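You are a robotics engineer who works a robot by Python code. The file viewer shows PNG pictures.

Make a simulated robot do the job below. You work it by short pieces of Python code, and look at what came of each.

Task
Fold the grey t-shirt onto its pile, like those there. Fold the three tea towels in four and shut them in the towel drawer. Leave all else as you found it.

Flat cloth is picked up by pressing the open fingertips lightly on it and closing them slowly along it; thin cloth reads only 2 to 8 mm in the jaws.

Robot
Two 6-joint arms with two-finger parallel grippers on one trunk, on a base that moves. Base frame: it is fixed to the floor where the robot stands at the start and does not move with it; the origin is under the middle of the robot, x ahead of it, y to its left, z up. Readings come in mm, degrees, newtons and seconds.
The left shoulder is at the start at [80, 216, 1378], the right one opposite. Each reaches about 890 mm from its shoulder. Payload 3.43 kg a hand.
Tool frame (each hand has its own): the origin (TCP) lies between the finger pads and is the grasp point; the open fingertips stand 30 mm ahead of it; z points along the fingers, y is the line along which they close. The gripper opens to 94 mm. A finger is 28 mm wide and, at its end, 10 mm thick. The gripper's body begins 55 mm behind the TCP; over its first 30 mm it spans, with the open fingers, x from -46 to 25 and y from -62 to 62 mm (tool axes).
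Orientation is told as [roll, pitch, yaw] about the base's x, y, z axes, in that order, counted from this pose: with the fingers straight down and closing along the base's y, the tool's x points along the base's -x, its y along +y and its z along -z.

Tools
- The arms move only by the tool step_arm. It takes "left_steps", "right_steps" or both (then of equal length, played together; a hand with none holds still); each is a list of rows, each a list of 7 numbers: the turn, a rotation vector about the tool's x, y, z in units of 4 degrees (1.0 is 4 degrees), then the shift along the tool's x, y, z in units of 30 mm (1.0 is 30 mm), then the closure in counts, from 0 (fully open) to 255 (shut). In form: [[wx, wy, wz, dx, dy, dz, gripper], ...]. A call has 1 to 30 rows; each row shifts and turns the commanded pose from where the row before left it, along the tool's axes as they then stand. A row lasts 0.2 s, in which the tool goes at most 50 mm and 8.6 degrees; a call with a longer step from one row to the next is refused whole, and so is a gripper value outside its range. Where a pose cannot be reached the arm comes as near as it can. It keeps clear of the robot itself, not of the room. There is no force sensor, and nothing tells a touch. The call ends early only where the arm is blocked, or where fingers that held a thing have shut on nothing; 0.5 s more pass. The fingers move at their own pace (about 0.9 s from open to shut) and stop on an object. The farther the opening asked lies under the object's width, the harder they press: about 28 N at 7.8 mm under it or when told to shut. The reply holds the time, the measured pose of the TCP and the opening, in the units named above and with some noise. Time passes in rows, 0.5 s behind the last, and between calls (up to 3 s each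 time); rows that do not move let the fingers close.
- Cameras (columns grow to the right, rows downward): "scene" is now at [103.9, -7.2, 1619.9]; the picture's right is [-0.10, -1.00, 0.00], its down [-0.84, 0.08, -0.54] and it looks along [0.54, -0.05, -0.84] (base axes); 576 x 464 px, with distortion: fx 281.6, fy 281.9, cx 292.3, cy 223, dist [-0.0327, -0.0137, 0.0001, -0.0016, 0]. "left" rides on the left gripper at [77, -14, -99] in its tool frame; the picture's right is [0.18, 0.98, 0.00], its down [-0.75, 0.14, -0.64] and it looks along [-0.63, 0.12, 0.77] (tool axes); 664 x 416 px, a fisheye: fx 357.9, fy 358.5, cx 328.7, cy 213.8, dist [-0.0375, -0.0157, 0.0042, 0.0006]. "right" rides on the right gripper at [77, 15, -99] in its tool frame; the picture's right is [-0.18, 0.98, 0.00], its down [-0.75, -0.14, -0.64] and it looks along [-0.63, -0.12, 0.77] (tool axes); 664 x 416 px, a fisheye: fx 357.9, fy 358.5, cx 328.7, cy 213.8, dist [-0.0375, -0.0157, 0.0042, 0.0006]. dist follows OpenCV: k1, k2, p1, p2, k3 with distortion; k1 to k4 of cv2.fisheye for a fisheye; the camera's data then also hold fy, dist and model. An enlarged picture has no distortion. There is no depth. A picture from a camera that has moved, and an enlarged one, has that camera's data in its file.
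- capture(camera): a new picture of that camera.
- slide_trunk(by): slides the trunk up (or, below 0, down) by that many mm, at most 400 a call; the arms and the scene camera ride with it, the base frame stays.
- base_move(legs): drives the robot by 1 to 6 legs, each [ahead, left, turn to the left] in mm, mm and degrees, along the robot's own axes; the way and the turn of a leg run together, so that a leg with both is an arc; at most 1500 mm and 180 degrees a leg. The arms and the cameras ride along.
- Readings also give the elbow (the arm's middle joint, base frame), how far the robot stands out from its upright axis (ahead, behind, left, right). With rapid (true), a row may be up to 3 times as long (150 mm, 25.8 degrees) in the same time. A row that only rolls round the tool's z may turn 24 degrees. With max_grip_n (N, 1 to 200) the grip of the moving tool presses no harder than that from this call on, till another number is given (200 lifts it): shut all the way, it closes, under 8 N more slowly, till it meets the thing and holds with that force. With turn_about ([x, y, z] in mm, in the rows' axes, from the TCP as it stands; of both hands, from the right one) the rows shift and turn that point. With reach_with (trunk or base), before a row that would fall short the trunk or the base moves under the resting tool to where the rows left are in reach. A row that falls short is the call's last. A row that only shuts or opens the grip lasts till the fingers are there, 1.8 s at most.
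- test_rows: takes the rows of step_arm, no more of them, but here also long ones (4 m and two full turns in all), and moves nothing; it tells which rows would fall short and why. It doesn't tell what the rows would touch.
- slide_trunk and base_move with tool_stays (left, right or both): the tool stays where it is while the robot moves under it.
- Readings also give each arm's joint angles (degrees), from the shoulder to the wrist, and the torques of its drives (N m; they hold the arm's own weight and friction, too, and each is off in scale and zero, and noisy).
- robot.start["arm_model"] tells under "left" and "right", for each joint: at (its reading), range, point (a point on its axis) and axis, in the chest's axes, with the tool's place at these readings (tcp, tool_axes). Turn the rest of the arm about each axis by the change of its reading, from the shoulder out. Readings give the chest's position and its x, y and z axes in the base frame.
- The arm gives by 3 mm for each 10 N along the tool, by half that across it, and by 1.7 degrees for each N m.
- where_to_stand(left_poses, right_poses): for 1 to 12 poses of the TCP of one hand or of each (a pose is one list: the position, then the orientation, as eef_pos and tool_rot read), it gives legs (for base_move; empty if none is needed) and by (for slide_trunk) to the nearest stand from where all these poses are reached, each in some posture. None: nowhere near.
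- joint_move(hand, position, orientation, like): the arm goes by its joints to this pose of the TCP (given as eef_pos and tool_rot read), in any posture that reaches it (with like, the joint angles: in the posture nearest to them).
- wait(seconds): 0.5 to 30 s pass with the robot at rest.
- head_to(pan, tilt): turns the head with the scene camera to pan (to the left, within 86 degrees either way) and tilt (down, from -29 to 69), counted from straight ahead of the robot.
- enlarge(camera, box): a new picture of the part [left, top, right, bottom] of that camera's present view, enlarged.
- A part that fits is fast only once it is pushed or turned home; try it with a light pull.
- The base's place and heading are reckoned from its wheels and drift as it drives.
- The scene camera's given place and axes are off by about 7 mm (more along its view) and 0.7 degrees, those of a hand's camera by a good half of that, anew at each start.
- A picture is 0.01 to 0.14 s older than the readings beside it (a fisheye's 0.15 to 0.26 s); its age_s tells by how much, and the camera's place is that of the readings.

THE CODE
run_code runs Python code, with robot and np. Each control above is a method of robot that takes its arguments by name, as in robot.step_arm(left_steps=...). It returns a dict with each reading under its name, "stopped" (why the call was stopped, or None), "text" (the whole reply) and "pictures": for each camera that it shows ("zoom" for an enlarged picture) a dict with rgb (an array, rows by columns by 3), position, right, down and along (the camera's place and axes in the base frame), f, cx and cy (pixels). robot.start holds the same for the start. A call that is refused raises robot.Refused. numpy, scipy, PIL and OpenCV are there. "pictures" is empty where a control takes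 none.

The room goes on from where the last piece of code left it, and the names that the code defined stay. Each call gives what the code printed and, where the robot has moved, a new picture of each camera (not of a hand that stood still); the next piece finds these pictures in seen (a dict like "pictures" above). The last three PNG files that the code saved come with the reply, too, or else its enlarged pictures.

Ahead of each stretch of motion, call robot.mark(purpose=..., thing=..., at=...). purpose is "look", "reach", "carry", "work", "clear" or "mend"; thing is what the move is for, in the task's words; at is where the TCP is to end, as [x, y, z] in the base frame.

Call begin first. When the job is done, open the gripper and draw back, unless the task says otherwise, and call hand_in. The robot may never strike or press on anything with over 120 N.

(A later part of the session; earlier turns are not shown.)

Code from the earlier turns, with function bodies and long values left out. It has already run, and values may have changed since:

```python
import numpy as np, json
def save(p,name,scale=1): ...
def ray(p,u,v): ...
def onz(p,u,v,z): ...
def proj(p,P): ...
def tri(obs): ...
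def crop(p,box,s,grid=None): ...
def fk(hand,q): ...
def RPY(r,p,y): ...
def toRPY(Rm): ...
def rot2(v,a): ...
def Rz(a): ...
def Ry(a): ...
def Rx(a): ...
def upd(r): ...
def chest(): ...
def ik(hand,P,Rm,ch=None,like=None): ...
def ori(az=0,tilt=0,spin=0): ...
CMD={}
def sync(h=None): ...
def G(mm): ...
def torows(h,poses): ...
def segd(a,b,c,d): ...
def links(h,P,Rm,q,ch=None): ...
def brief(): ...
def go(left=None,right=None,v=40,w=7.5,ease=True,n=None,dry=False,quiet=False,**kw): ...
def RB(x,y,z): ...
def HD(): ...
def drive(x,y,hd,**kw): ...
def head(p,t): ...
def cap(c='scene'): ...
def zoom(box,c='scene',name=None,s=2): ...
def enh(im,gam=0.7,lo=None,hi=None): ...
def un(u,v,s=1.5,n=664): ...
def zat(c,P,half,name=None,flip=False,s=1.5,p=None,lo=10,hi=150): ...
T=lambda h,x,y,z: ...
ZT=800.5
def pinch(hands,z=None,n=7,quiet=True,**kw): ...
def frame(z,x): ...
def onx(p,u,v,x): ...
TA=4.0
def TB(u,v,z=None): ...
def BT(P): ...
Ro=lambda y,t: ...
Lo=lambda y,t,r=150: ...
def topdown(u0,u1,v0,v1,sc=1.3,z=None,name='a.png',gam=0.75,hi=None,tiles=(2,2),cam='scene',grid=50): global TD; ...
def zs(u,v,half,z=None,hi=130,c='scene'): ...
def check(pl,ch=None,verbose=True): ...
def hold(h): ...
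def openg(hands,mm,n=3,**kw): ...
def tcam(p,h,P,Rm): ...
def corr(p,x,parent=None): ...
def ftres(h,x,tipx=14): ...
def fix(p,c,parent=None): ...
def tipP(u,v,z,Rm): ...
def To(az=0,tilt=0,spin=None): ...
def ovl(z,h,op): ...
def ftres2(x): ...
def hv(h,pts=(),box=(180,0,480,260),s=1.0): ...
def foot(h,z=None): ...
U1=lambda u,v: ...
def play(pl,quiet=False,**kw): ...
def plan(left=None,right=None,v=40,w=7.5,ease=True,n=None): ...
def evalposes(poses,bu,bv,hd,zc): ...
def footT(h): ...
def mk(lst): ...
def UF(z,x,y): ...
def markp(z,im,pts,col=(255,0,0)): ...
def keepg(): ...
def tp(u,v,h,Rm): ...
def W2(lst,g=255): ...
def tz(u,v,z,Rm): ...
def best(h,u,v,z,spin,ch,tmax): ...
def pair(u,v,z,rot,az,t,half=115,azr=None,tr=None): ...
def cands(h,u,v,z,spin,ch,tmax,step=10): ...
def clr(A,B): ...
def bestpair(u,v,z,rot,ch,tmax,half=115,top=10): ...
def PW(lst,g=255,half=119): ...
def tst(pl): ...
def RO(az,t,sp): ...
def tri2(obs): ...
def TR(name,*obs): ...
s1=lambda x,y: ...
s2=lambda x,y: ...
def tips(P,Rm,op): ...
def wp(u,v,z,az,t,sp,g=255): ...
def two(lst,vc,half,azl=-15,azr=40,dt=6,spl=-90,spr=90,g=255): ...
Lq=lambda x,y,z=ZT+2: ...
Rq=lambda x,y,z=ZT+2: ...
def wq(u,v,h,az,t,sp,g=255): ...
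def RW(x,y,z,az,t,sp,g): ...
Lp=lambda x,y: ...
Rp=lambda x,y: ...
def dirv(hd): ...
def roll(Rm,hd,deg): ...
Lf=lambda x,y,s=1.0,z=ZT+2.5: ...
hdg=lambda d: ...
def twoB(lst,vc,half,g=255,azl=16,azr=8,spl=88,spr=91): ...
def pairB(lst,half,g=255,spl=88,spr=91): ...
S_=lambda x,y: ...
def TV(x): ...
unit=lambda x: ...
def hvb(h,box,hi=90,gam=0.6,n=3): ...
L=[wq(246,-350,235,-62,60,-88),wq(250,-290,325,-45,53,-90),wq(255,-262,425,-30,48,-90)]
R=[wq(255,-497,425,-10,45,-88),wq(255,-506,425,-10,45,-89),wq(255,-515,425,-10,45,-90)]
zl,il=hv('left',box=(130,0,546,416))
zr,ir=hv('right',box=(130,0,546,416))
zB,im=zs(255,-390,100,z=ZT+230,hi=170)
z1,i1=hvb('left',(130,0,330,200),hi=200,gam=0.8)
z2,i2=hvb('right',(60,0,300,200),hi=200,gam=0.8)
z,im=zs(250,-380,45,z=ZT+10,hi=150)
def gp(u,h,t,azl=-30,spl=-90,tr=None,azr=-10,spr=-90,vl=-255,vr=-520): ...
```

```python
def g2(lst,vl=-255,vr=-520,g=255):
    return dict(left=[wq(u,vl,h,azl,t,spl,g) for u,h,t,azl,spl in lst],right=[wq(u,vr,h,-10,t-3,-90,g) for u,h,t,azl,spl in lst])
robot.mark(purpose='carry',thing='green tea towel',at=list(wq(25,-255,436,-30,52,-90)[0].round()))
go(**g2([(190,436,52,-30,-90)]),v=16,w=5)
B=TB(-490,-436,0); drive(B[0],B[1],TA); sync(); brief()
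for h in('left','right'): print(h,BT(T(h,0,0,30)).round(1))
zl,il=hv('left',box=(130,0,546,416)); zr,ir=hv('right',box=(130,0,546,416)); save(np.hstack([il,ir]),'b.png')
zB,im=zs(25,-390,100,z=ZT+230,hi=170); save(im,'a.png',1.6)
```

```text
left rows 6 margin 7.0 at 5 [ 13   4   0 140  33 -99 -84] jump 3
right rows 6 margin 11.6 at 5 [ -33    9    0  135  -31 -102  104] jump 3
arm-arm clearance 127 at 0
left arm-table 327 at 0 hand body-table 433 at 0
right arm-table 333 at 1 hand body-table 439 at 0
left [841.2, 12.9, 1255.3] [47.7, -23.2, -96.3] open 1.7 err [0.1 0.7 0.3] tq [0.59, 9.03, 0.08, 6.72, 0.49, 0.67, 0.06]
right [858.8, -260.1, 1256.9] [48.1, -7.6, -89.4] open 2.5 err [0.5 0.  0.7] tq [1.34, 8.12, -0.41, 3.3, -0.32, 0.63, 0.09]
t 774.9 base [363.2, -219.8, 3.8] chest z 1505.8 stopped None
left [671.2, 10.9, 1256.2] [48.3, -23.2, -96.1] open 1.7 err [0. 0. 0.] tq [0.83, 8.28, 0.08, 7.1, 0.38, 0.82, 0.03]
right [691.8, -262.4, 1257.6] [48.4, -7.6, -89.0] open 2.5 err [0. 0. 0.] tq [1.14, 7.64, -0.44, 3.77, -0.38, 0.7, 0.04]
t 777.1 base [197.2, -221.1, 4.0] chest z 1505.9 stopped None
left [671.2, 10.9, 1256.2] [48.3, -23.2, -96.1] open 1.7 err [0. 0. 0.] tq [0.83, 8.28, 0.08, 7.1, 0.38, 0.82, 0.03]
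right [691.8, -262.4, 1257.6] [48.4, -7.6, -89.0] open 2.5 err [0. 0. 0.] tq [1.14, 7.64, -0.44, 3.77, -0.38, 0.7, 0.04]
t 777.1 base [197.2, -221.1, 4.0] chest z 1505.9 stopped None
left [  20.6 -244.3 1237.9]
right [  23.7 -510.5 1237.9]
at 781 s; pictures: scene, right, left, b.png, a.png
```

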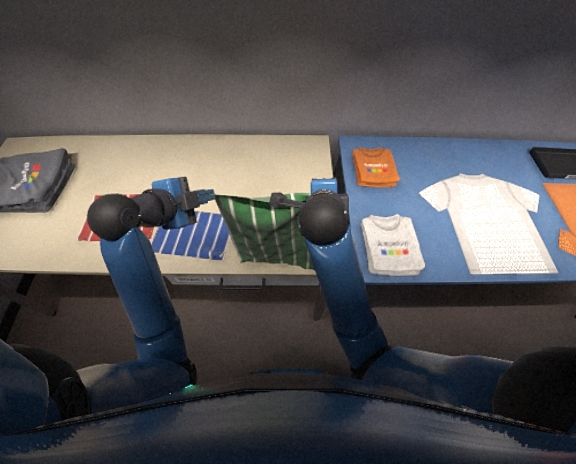

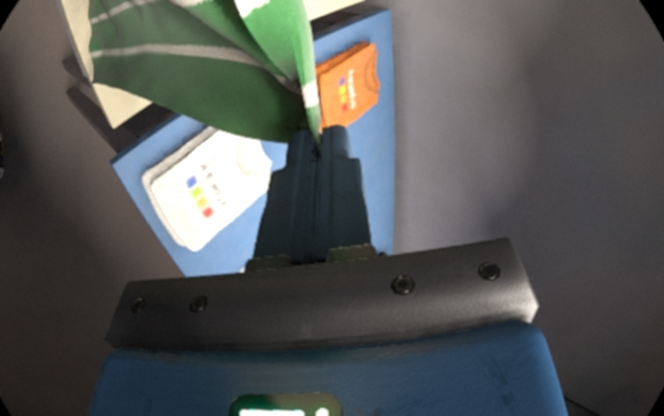

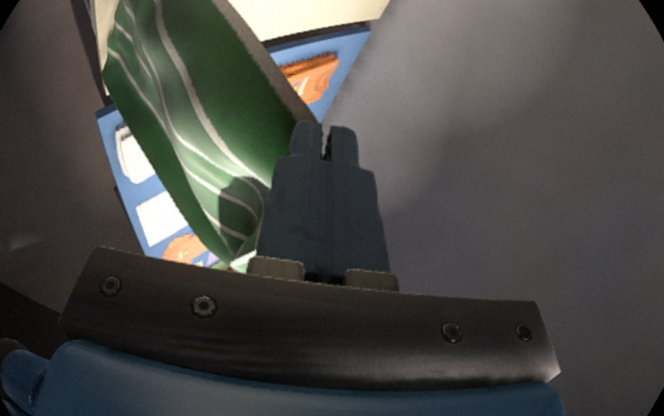

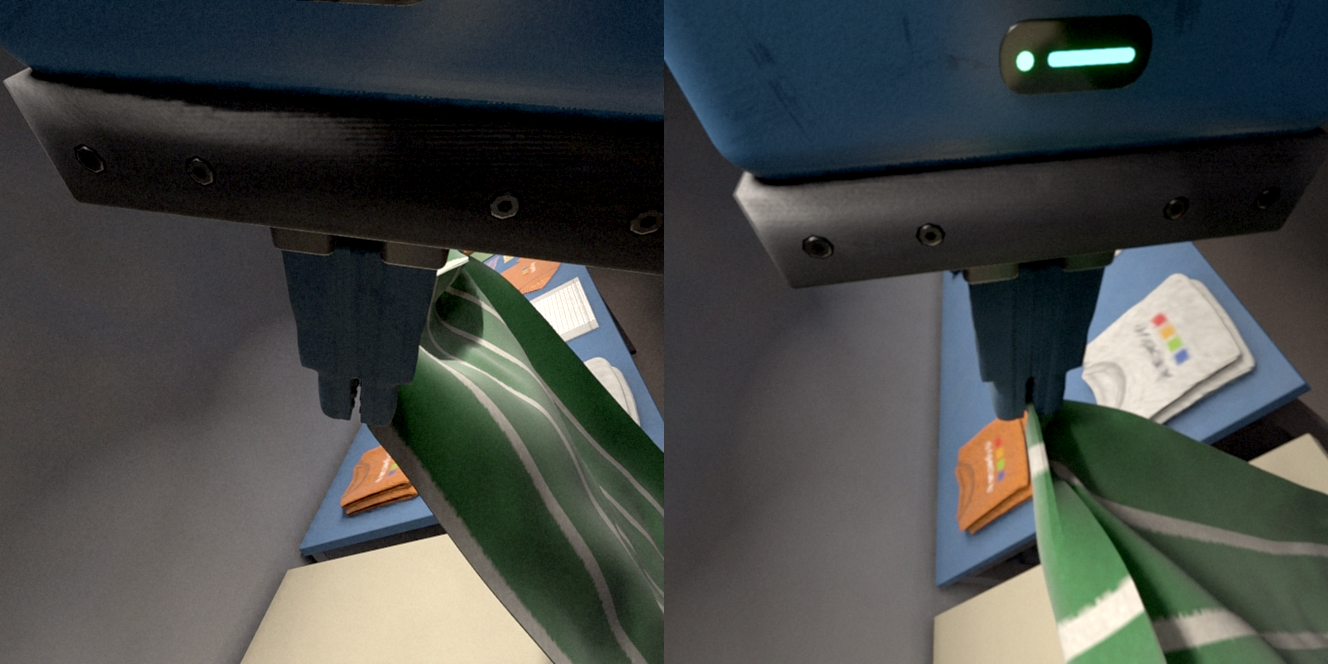

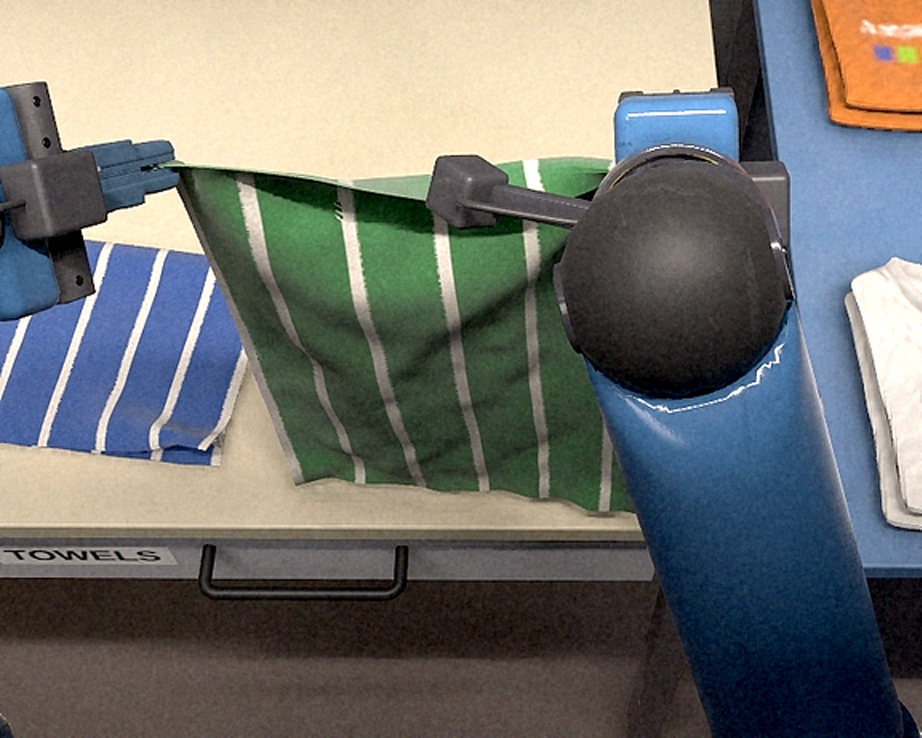

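```python
pl=g2([(50,422,51,-30,-90),(100,378,50,-30,-90),(200,284,47,-30,-90),(292,196,48,-30,-90)],vl=-251,vr=-517)
robot.mark(purpose='work',thing='green tea towel',at=list(pl['left'][-1][0].round()))
go(**pl,v=22,w=5)
zl,il=hv('left',box=(130,0,546,416)); zr,ir=hv('right',box=(130,0,546,416)); save(np.hstack([il,ir]),'b.png')
topdown(-50,400,-650,-100,1.7,name='a.png',gam=0.9)
```

```text
left rows 24 margin 8.2 at 0 [ 13   4   0 139  32 -98 -84] jump 8
right rows 24 margin 12.4 at 23 [-17  38   0  43 -27 -43 120] jump 8
arm-arm clearance 138 at 15
left arm-table 298 at 23 hand body-table 204 at 23
right arm-table 307 at 23 hand body-table 210 at 23
left [945.7, 22.7, 1015.3] [43.8, -21.6, -94.6] open 1.7 err [ 1.9 -0.1 -1.3] tq [0.95, 20.17, -0.12, 8.6, 0.64, 0.51, -0.01]
right [963.4, -250.3, 1016.8] [44.5, -7.0, -88.7] open 2.5 err [ 2.1 -0.1 -0.9] tq [0.84, 15.39, -0.74, 4.66, -0.33, 0.44, -0.02]
t 786.6 base [197.6, -221.1, 4.0] chest z 1505.8 stopped None
at 787 s; pictures: scene, right, left, b.png, a.png
```

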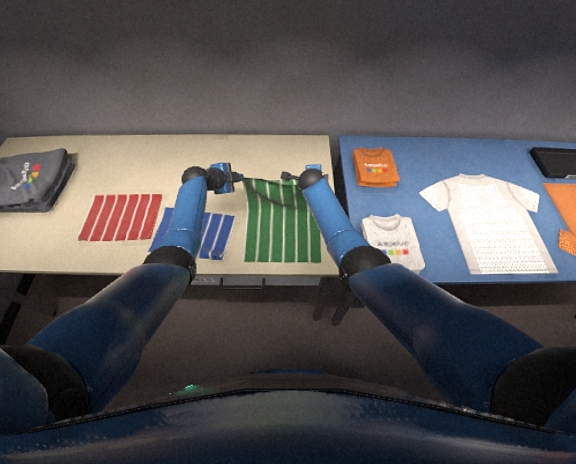

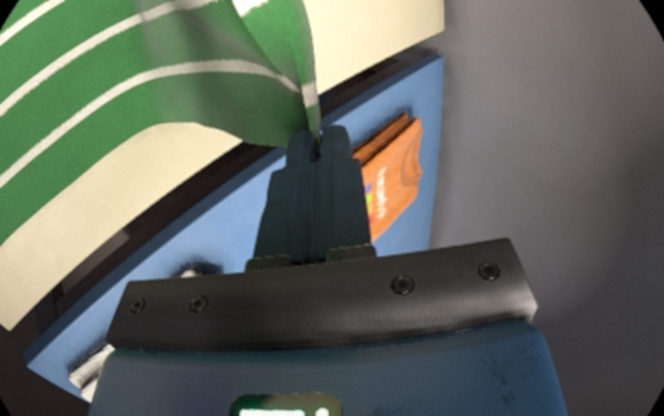

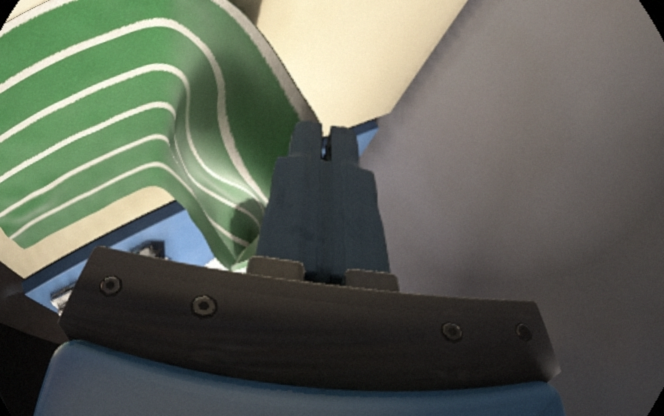

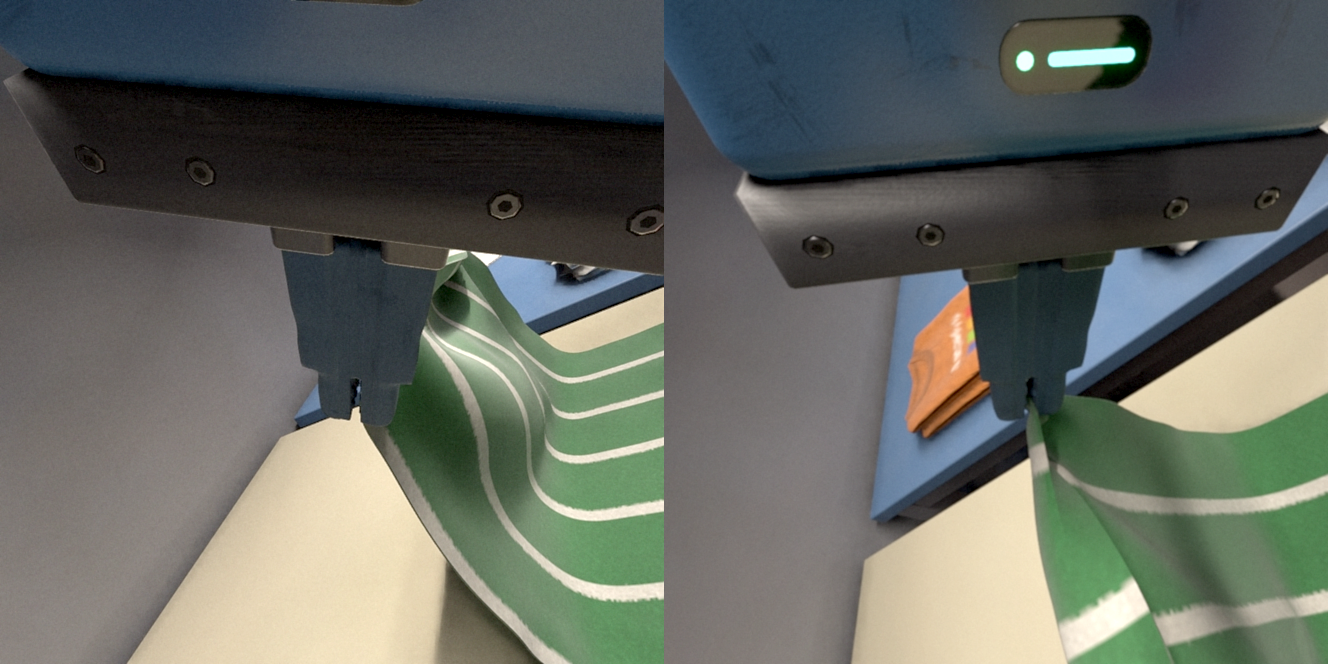

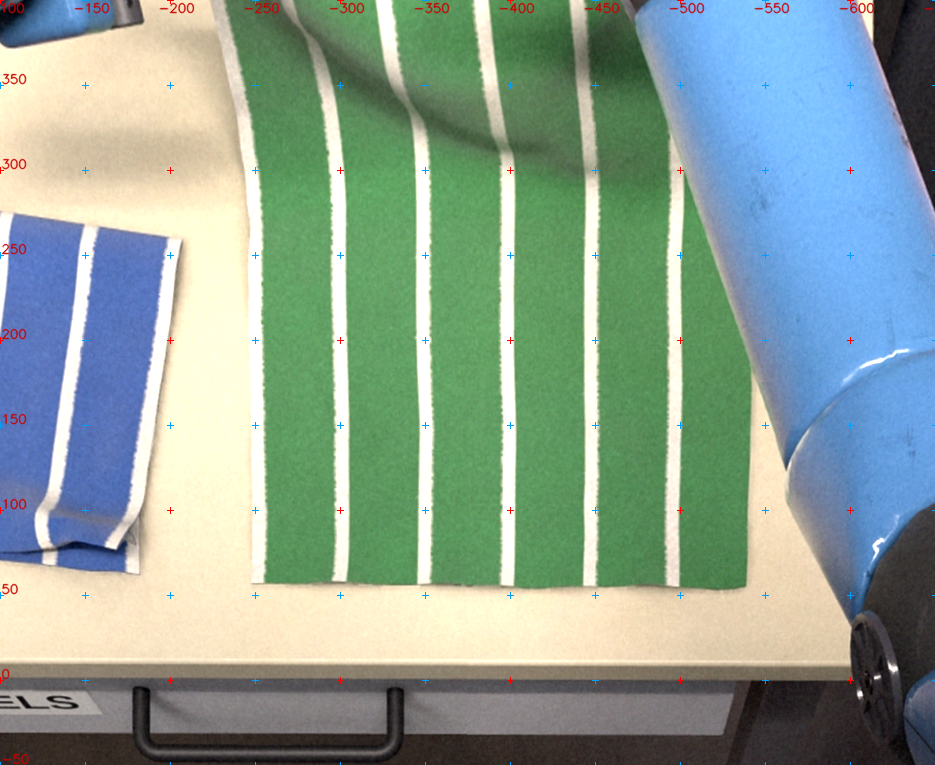

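```python
pl=g2([(252,188,47,-30,-90),(165,110,44,-30,-92),(104,48,41,-30,-94),(80,24,40,-30,-96)],vl=-256,vr=-522)
robot.mark(purpose='work',thing='green tea towel',at=list(pl['left'][-1][0].round()))
go(**pl,v=20,w=5)
zl,il=hv('left'); zr,ir=hv('right'); save(np.hstack([il,ir]),'b.png')
topdown(-50,400,-650,-100,1.7,name='a.png',gam=0.9)
```

```text
left rows 16 margin 18.0 at 0 [   5   34    0   50   36  -48 -111] jump 7
right rows 16 margin 17.0 at 0 [-17  35   0  49 -26 -46 119] jump 7
arm-arm clearance 134 at 15
left arm-table 155 at 15 hand body-table 63 at 13
right arm-table 165 at 15 hand body-table 82 at 12
left [737.6, 1.2, 847.0] [37.5, -15.0, -97.2] open 1.7 err [ 2.3 -0.5 -0.5] tq [0.49, 9.94, -0.04, 8.29, 0.44, 0.2, 0.06]
right [755.2, -270.1, 847.5] [36.5, -6.0, -87.8] open 2.5 err [ 1.9  0.2 -1. ] tq [0.99, 8.82, -0.66, 4.46, -0.32, 0.35, 0.06]
t 791.5 base [197.6, -221.1, 4.0] chest z 1505.8 stopped None
at 792 s; pictures: scene, right, left, b.png, a.png
```

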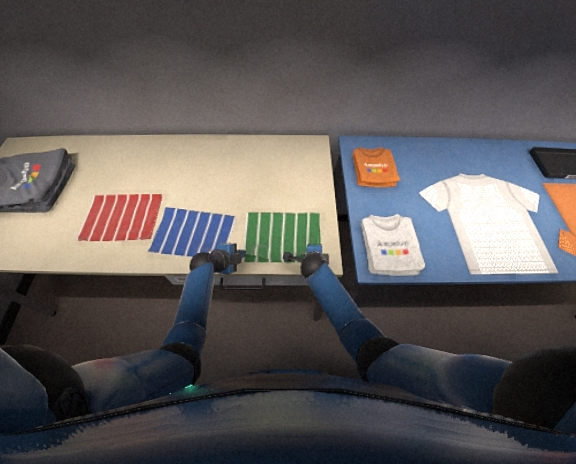

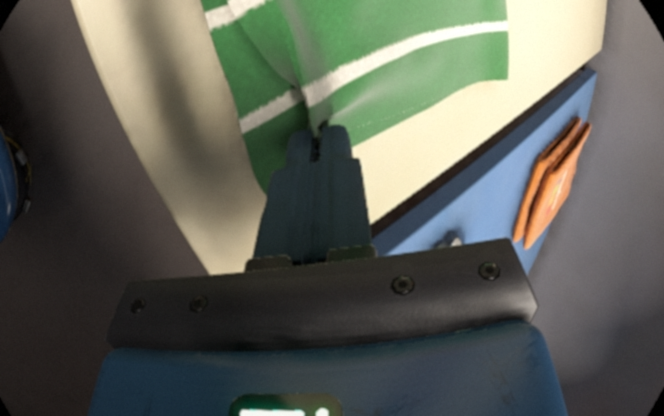

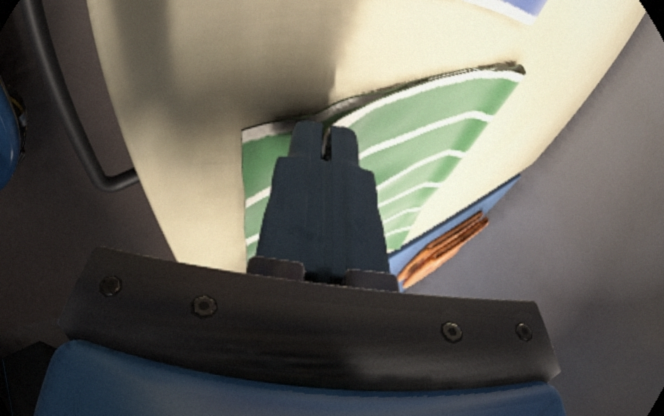

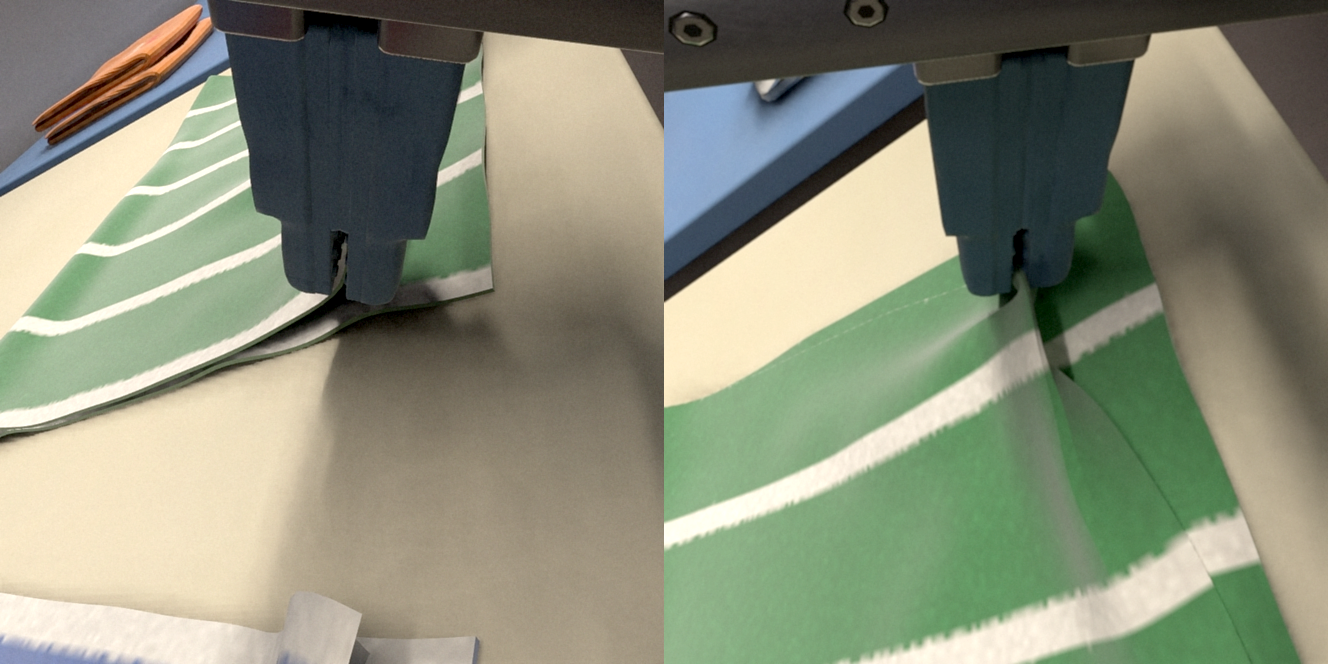

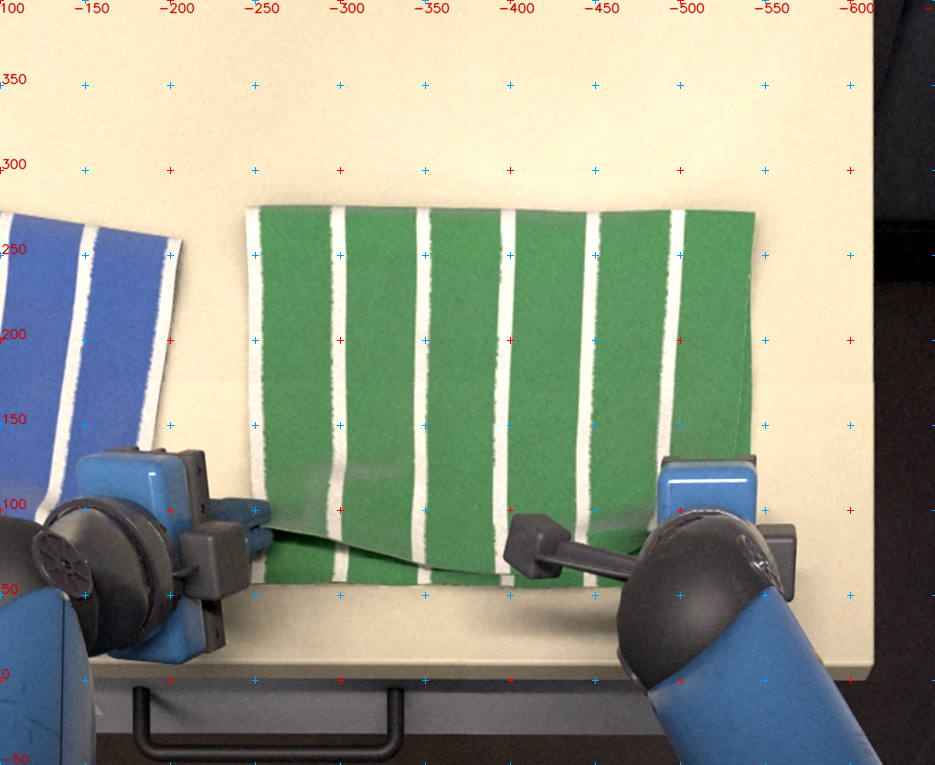

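```python
print(Lq(493,289),Rq(1110,170),Rq(1165,310))
pl=dict(left=[wq(68,-259,14,-30,40,-96),wq(65,-260,10,-30,40,-96)],right=[wq(65,-527,13,-10,37,-90),wq(61,-528,9,-10,37,-90)])
go(**pl,v=8,w=5)
zl,il=hv('left'); zr,ir=hv('right'); save(np.hstack([il,ir]),'b.png')
topdown(-50,400,-650,-100,1.7,name='a.png',gam=0.9)
```

```text
[  57. -252.  802.] [  58. -542.  802.] [  57. -498.  802.]
left rows 5 margin 32.1 at 4 [   5    5    0   63   37  -39 -125] jump 1
right rows 5 margin 30.3 at 4 [-24   7   0  61 -31 -40 133] jump 1
arm-arm clearance 135 at 0
left arm-table 146 at 4 hand body-table 56 at 4
right arm-table 157 at 4 hand body-table 89 at 4
left [722.0, -4.1, 833.1] [37.6, -15.0, -97.2] open 1.7 err [ 1.4 -0.7 -0.4] tq [0.98, 10.26, 0.27, 7.7, 0.51, 0.29, 0.02]
right [737.2, -276.6, 833.6] [36.6, -6.0, -87.8] open 2.5 err [2.5 1.  0.1] tq [0.71, 6.36, -0.67, 3.5, -0.16, 0.08, 0.02]
t 793.1 base [197.6, -221.1, 4.0] chest z 1505.9 stopped None
at 793 s; pictures: scene, right, left, b.png, a.png
```

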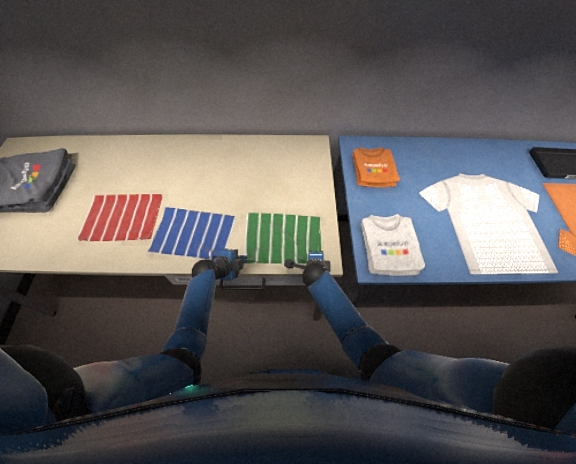

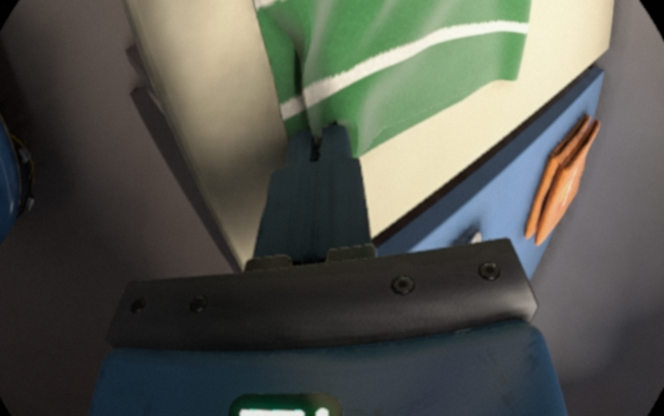

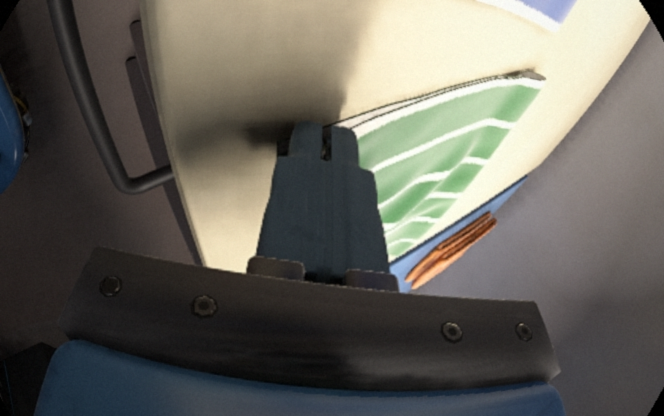

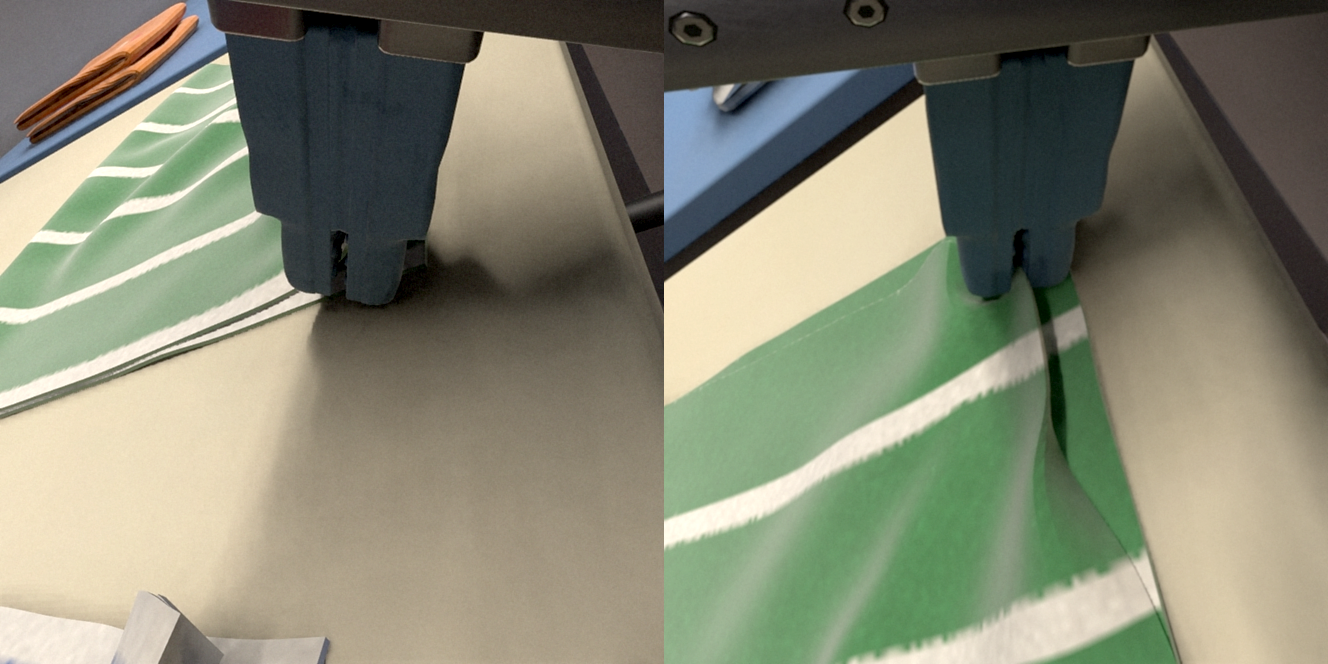

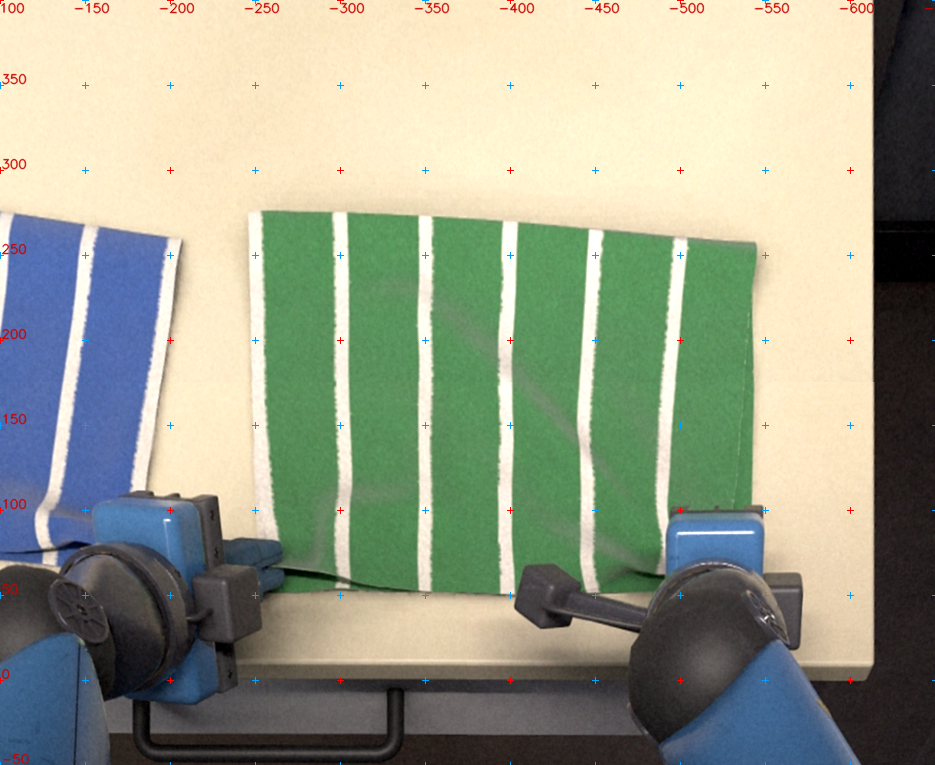

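```python
print('hem R',Rq(1085,310),Rq(1150,555),Rq(1178,660),' top edge',Rq(1160,610,ZT+4),Rq(1100,520,ZT+4),Rq(1048,420,ZT+10))
print('hem L',Lq(428,262))
for h in('left','right'): print(h,BT(T(h,0,0,30)).round(1))
zl,il=hv('left',box=(130,0,560,300)); zr,ir=hv('right',box=(130,0,560,300)); save(np.hstack([il,ir]),'b.png')
```

```text
hem R [  51. -505.  802.] [  51. -459.  802.] [  51. -445.  802.]  top edge [  51. -451.  804.] [  58. -465.  804.] [  61. -482.  810.]
hem L [  50. -255.  802.]
left [  66.4 -260.8  810.1]
right [  63.6 -527.1  809.6]
at 793 s; pictures: b.png
```

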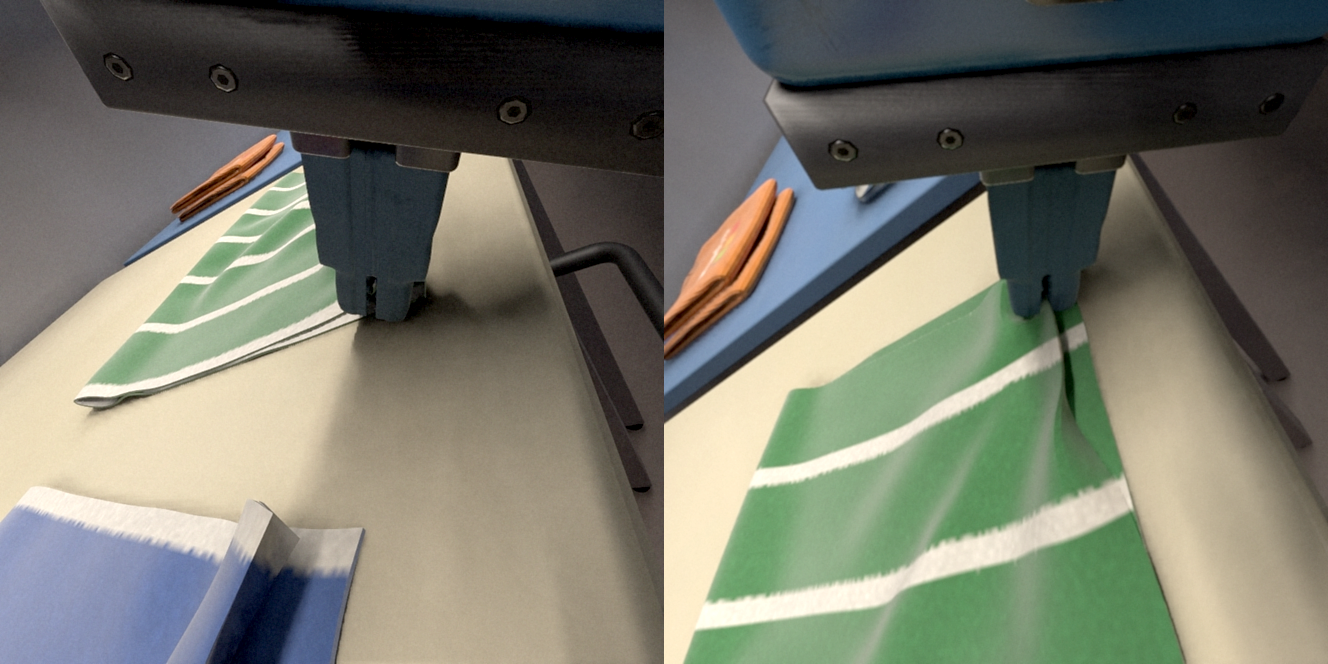

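```python
pl={}
for h in('left','right'):
    p,Rm,g=CMD[h]; up=np.array([0,0,1.]); back=-Rm[:,2]
    pl[h]=[(p,Rm,G(22)),(p+up*3,Rm,G(22)),(p+up*7,Rm,G(22)),(p+up*8,Rm,G(22)),(p+up*9+back*6,Rm,G(22)),(p+up*10+back*18,Rm,G(22)),(p+up*12+back*36,Rm,G(22)),(p+up*14+back*54,Rm,G(22))]
robot.mark(purpose='clear',thing='green tea towel',at=list(pl['left'][-1][0].round()))
play(pl,quiet=True); brief()
zl,il=hv('left',box=(130,0,560,300)); zr,ir=hv('right',box=(130,0,560,300)); save(np.hstack([il,ir]),'b.png')
topdown(-80,400,-650,100,1.5,name='a.png',gam=0.9)
```

```text
left [690.0, 10.6, 888.9] [37.5, -15.0, -97.2] open 21.8 err [ 0.6 -1.2  0.1] tq [1.2, 8.07, 0.17, 8.56, 0.6, 0.36, 0.04]
right [703.4, -274.1, 890.4] [36.7, -5.9, -87.8] open 22.4 err [ 1.   0.1 -0.2] tq [0.86, 6.52, -0.37, 4.61, -0.41, 0.39, 0.1]
t 795.7 base [197.6, -221.1, 4.0] chest z 1505.8 stopped None
at 796 s; pictures: scene, right, left, b.png, a.png
```

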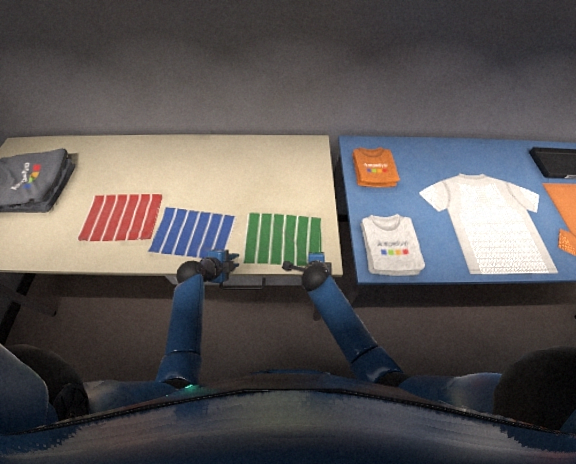

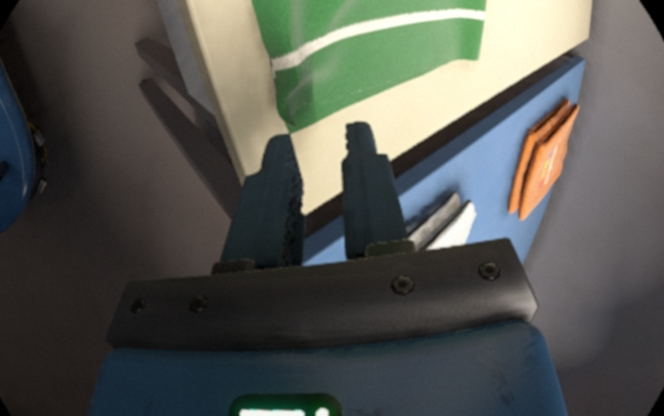

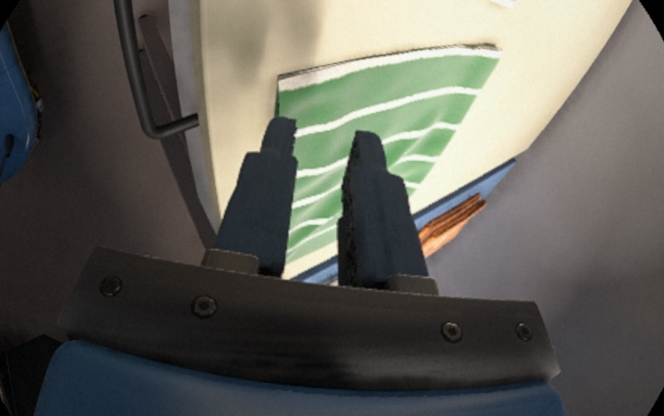

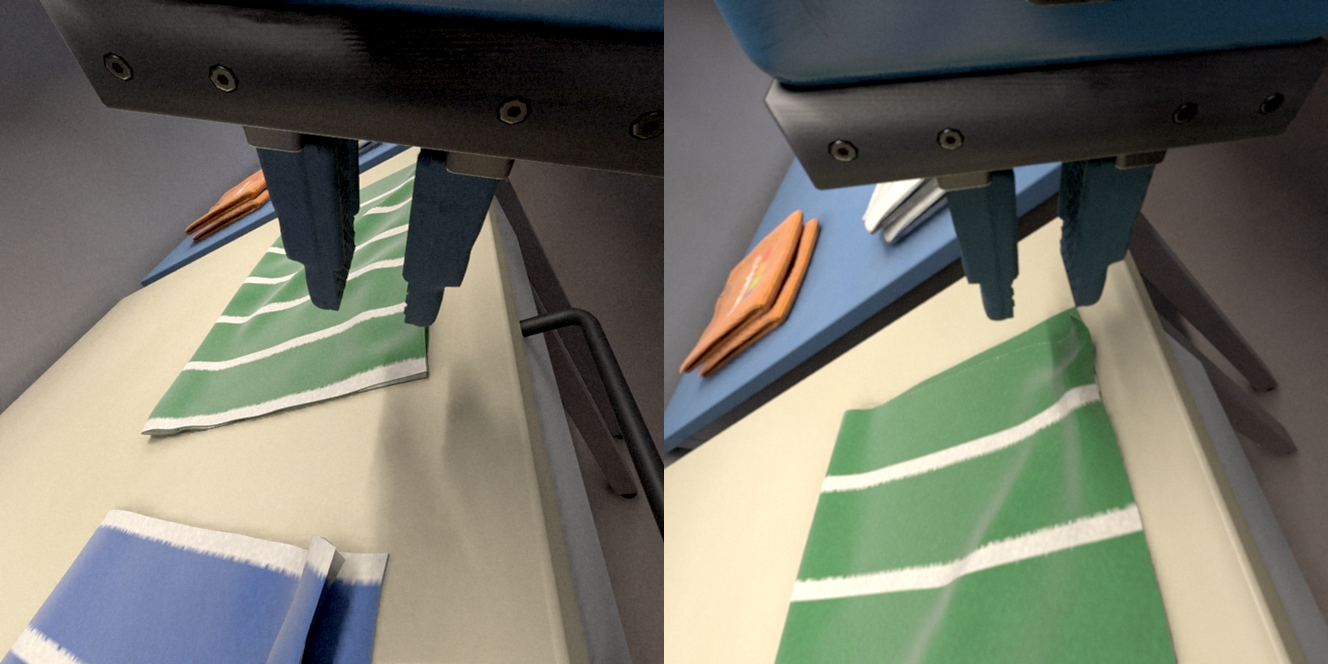

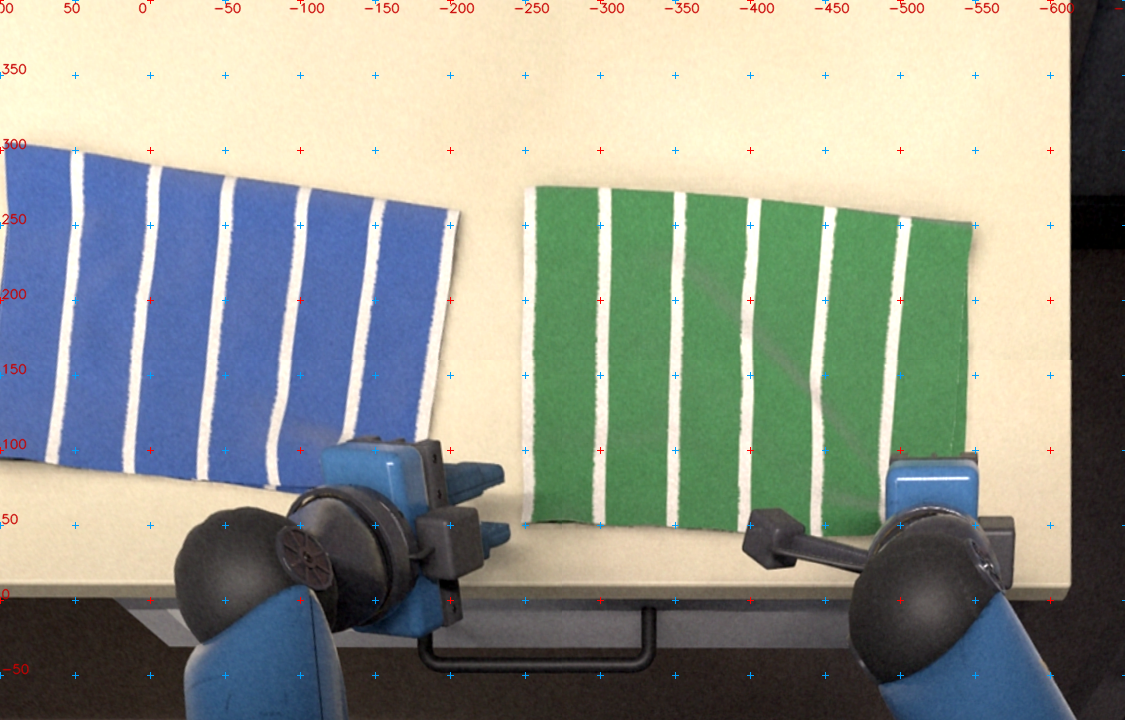

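```python
z1,i1=hvb('right',(230,20,400,190),hi=200,gam=0.8); z2,i2=hvb('right',(390,0,540,120),hi=230,gam=0.9)
print(i1.shape,i2.shape); save(np.hstack([i1,i2]),'a.png')
zl,il=hvb('left',(40,0,300,260),hi=150,gam=0.7); save(il,'b.png')
zB,im=zs(-20,-255,75,z=730,hi=110); save(im,'c.png',1.6)
```

```text
(664, 664, 3) (664, 664, 3)
at 796 s; pictures: a.png, b.png, c.png
```

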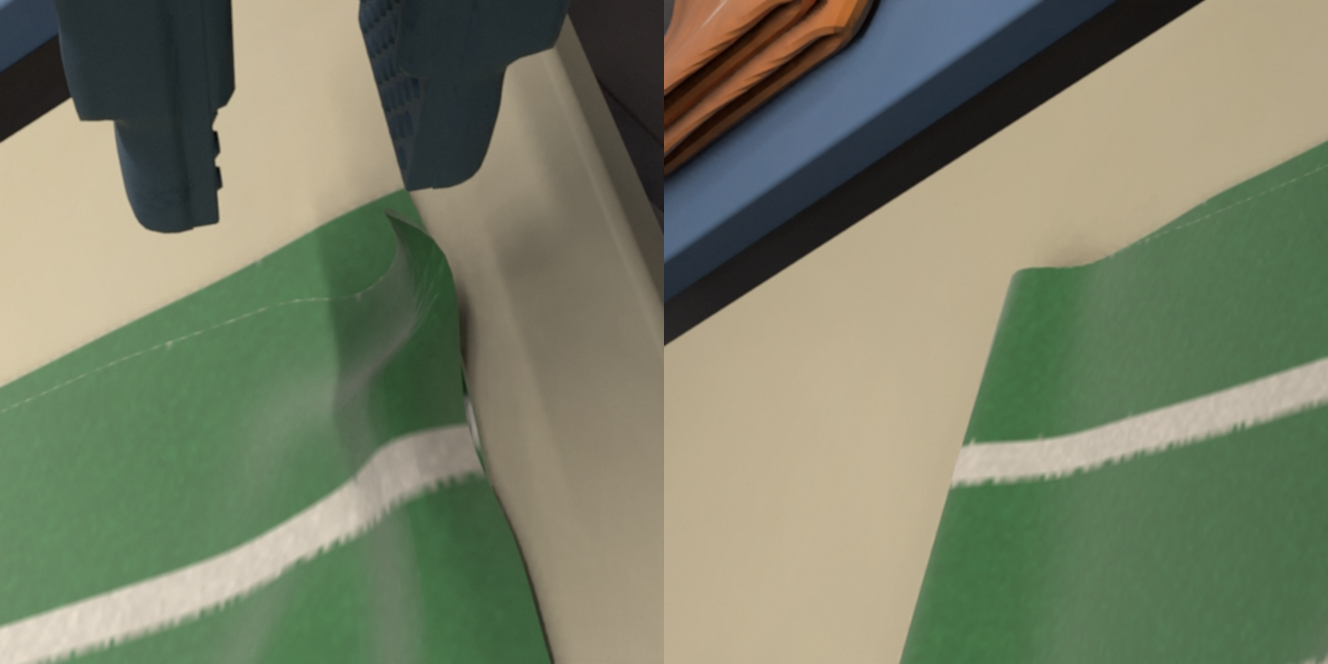

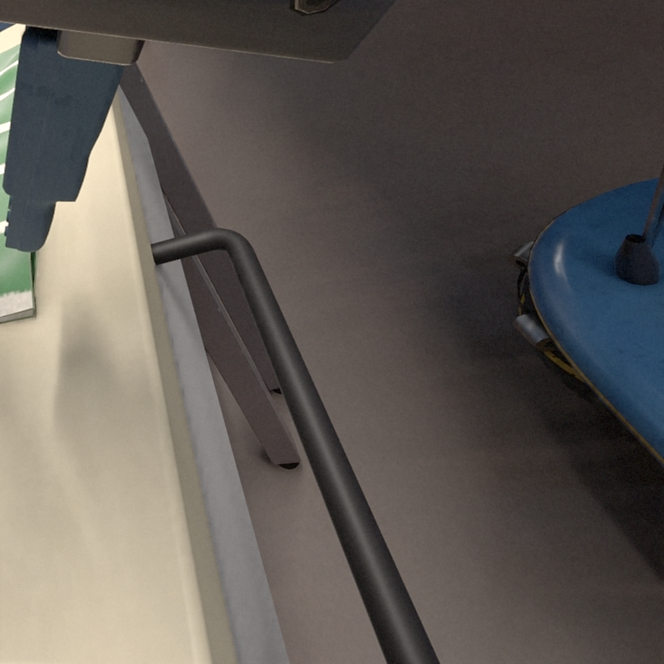

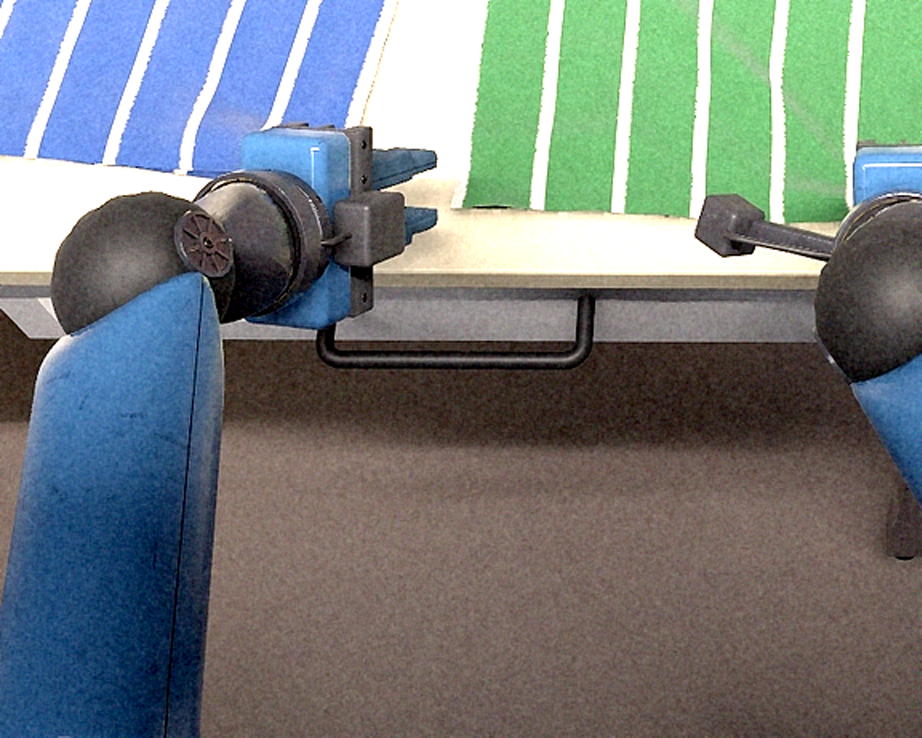

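```python
X=TR('bend',Lp(231,241),S_(581,355))
# bar as a line along v: intersect the two viewing planes
def plane(z,pts):
    a=[onz(z,x,y,700)-np.array(z['position']) for x,y in pts]; n=np.cross(a[0],a[1]); n/=np.linalg.norm(n); return n,n@np.array(z['position'])
n1,d1=plane(zl,[UF(zl,255,285),UF(zl,412,660)]); n2,d2=plane(zB,[(350/1.6,360/1.6),(560/1.6,360.5/1.6)])
for v in(-180,-250,-320):
    n3=TV([0,1,0]); P=np.linalg.solve(np.array([n1,n2,n3]),[d1,d2,n3@TB(0,v,0)]); print(v,BT(P).round(1))
zz=X[2]
print('legs',[BT(onz(zB,x/1.6,y/1.6,zz)).round() for x,y in[(326,340),(585,335),(586,297)]])
print('table edge',[BT(onz(zB,x/1.6,y/1.6,ZT)).round() for x,y in[(450,272),(750,275)]], Lq(165,420,ZT))
zB2,im=zs(-20,-255,120,z=730,hi=110); save(im,'c.png',1.8)
```

```text
bend [ 109. -379.  849.] [173. 173.]
-180 [ -20.8 -180.   741.3]
-250 [ -20.7 -250.   741. ]
-320 [ -20.6 -320.   740.8]
legs [array([ -48., -196.,  849.]), array([ -45., -338.,  849.]), array([ -23., -337.,  849.])]
table edge [array([  12., -250.,  800.]), array([  10., -428.,  800.])] [   9. -213.  800.]
at 796 s; pictures: c.png
```

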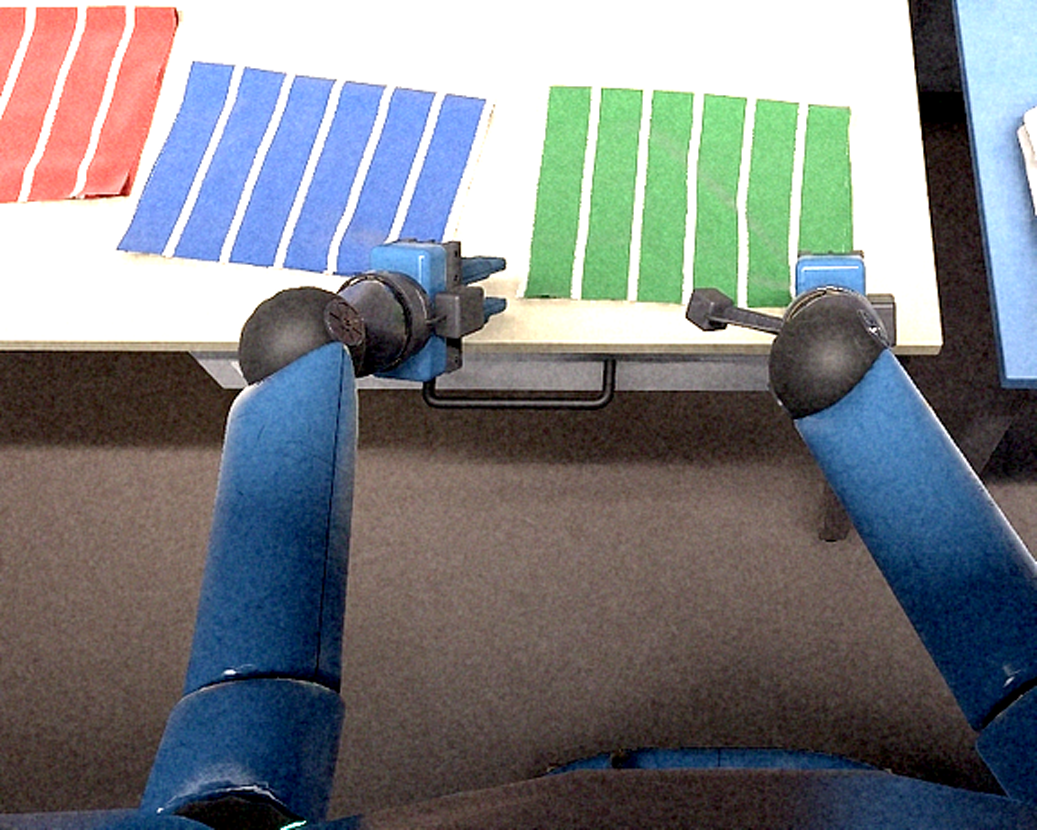

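```python
X=TR('bend',(zl,*UF(zl,231,241)),(zB,581/1.6,355/1.6))
zz=X[2]
print('legs',[BT(onz(zB,x/1.6,y/1.6,zz)).round() for x,y in[(326,340),(585,335),(586,297)]])
# bar diameter
P=TB(-21,-250,741); d=np.linalg.norm(P-np.array(zB['position'])); print('dia',16.5/1.6*d/zB['f'])
```

```text
bend [ -18. -324.  740.] [0.8 0.8]
legs [array([  -7., -167.,  740.]), array([  -4., -326.,  740.]), array([  21., -325.,  740.])]
dia 10.49496471073201
at 796 s; pictures: none, as the robot has not moved
```

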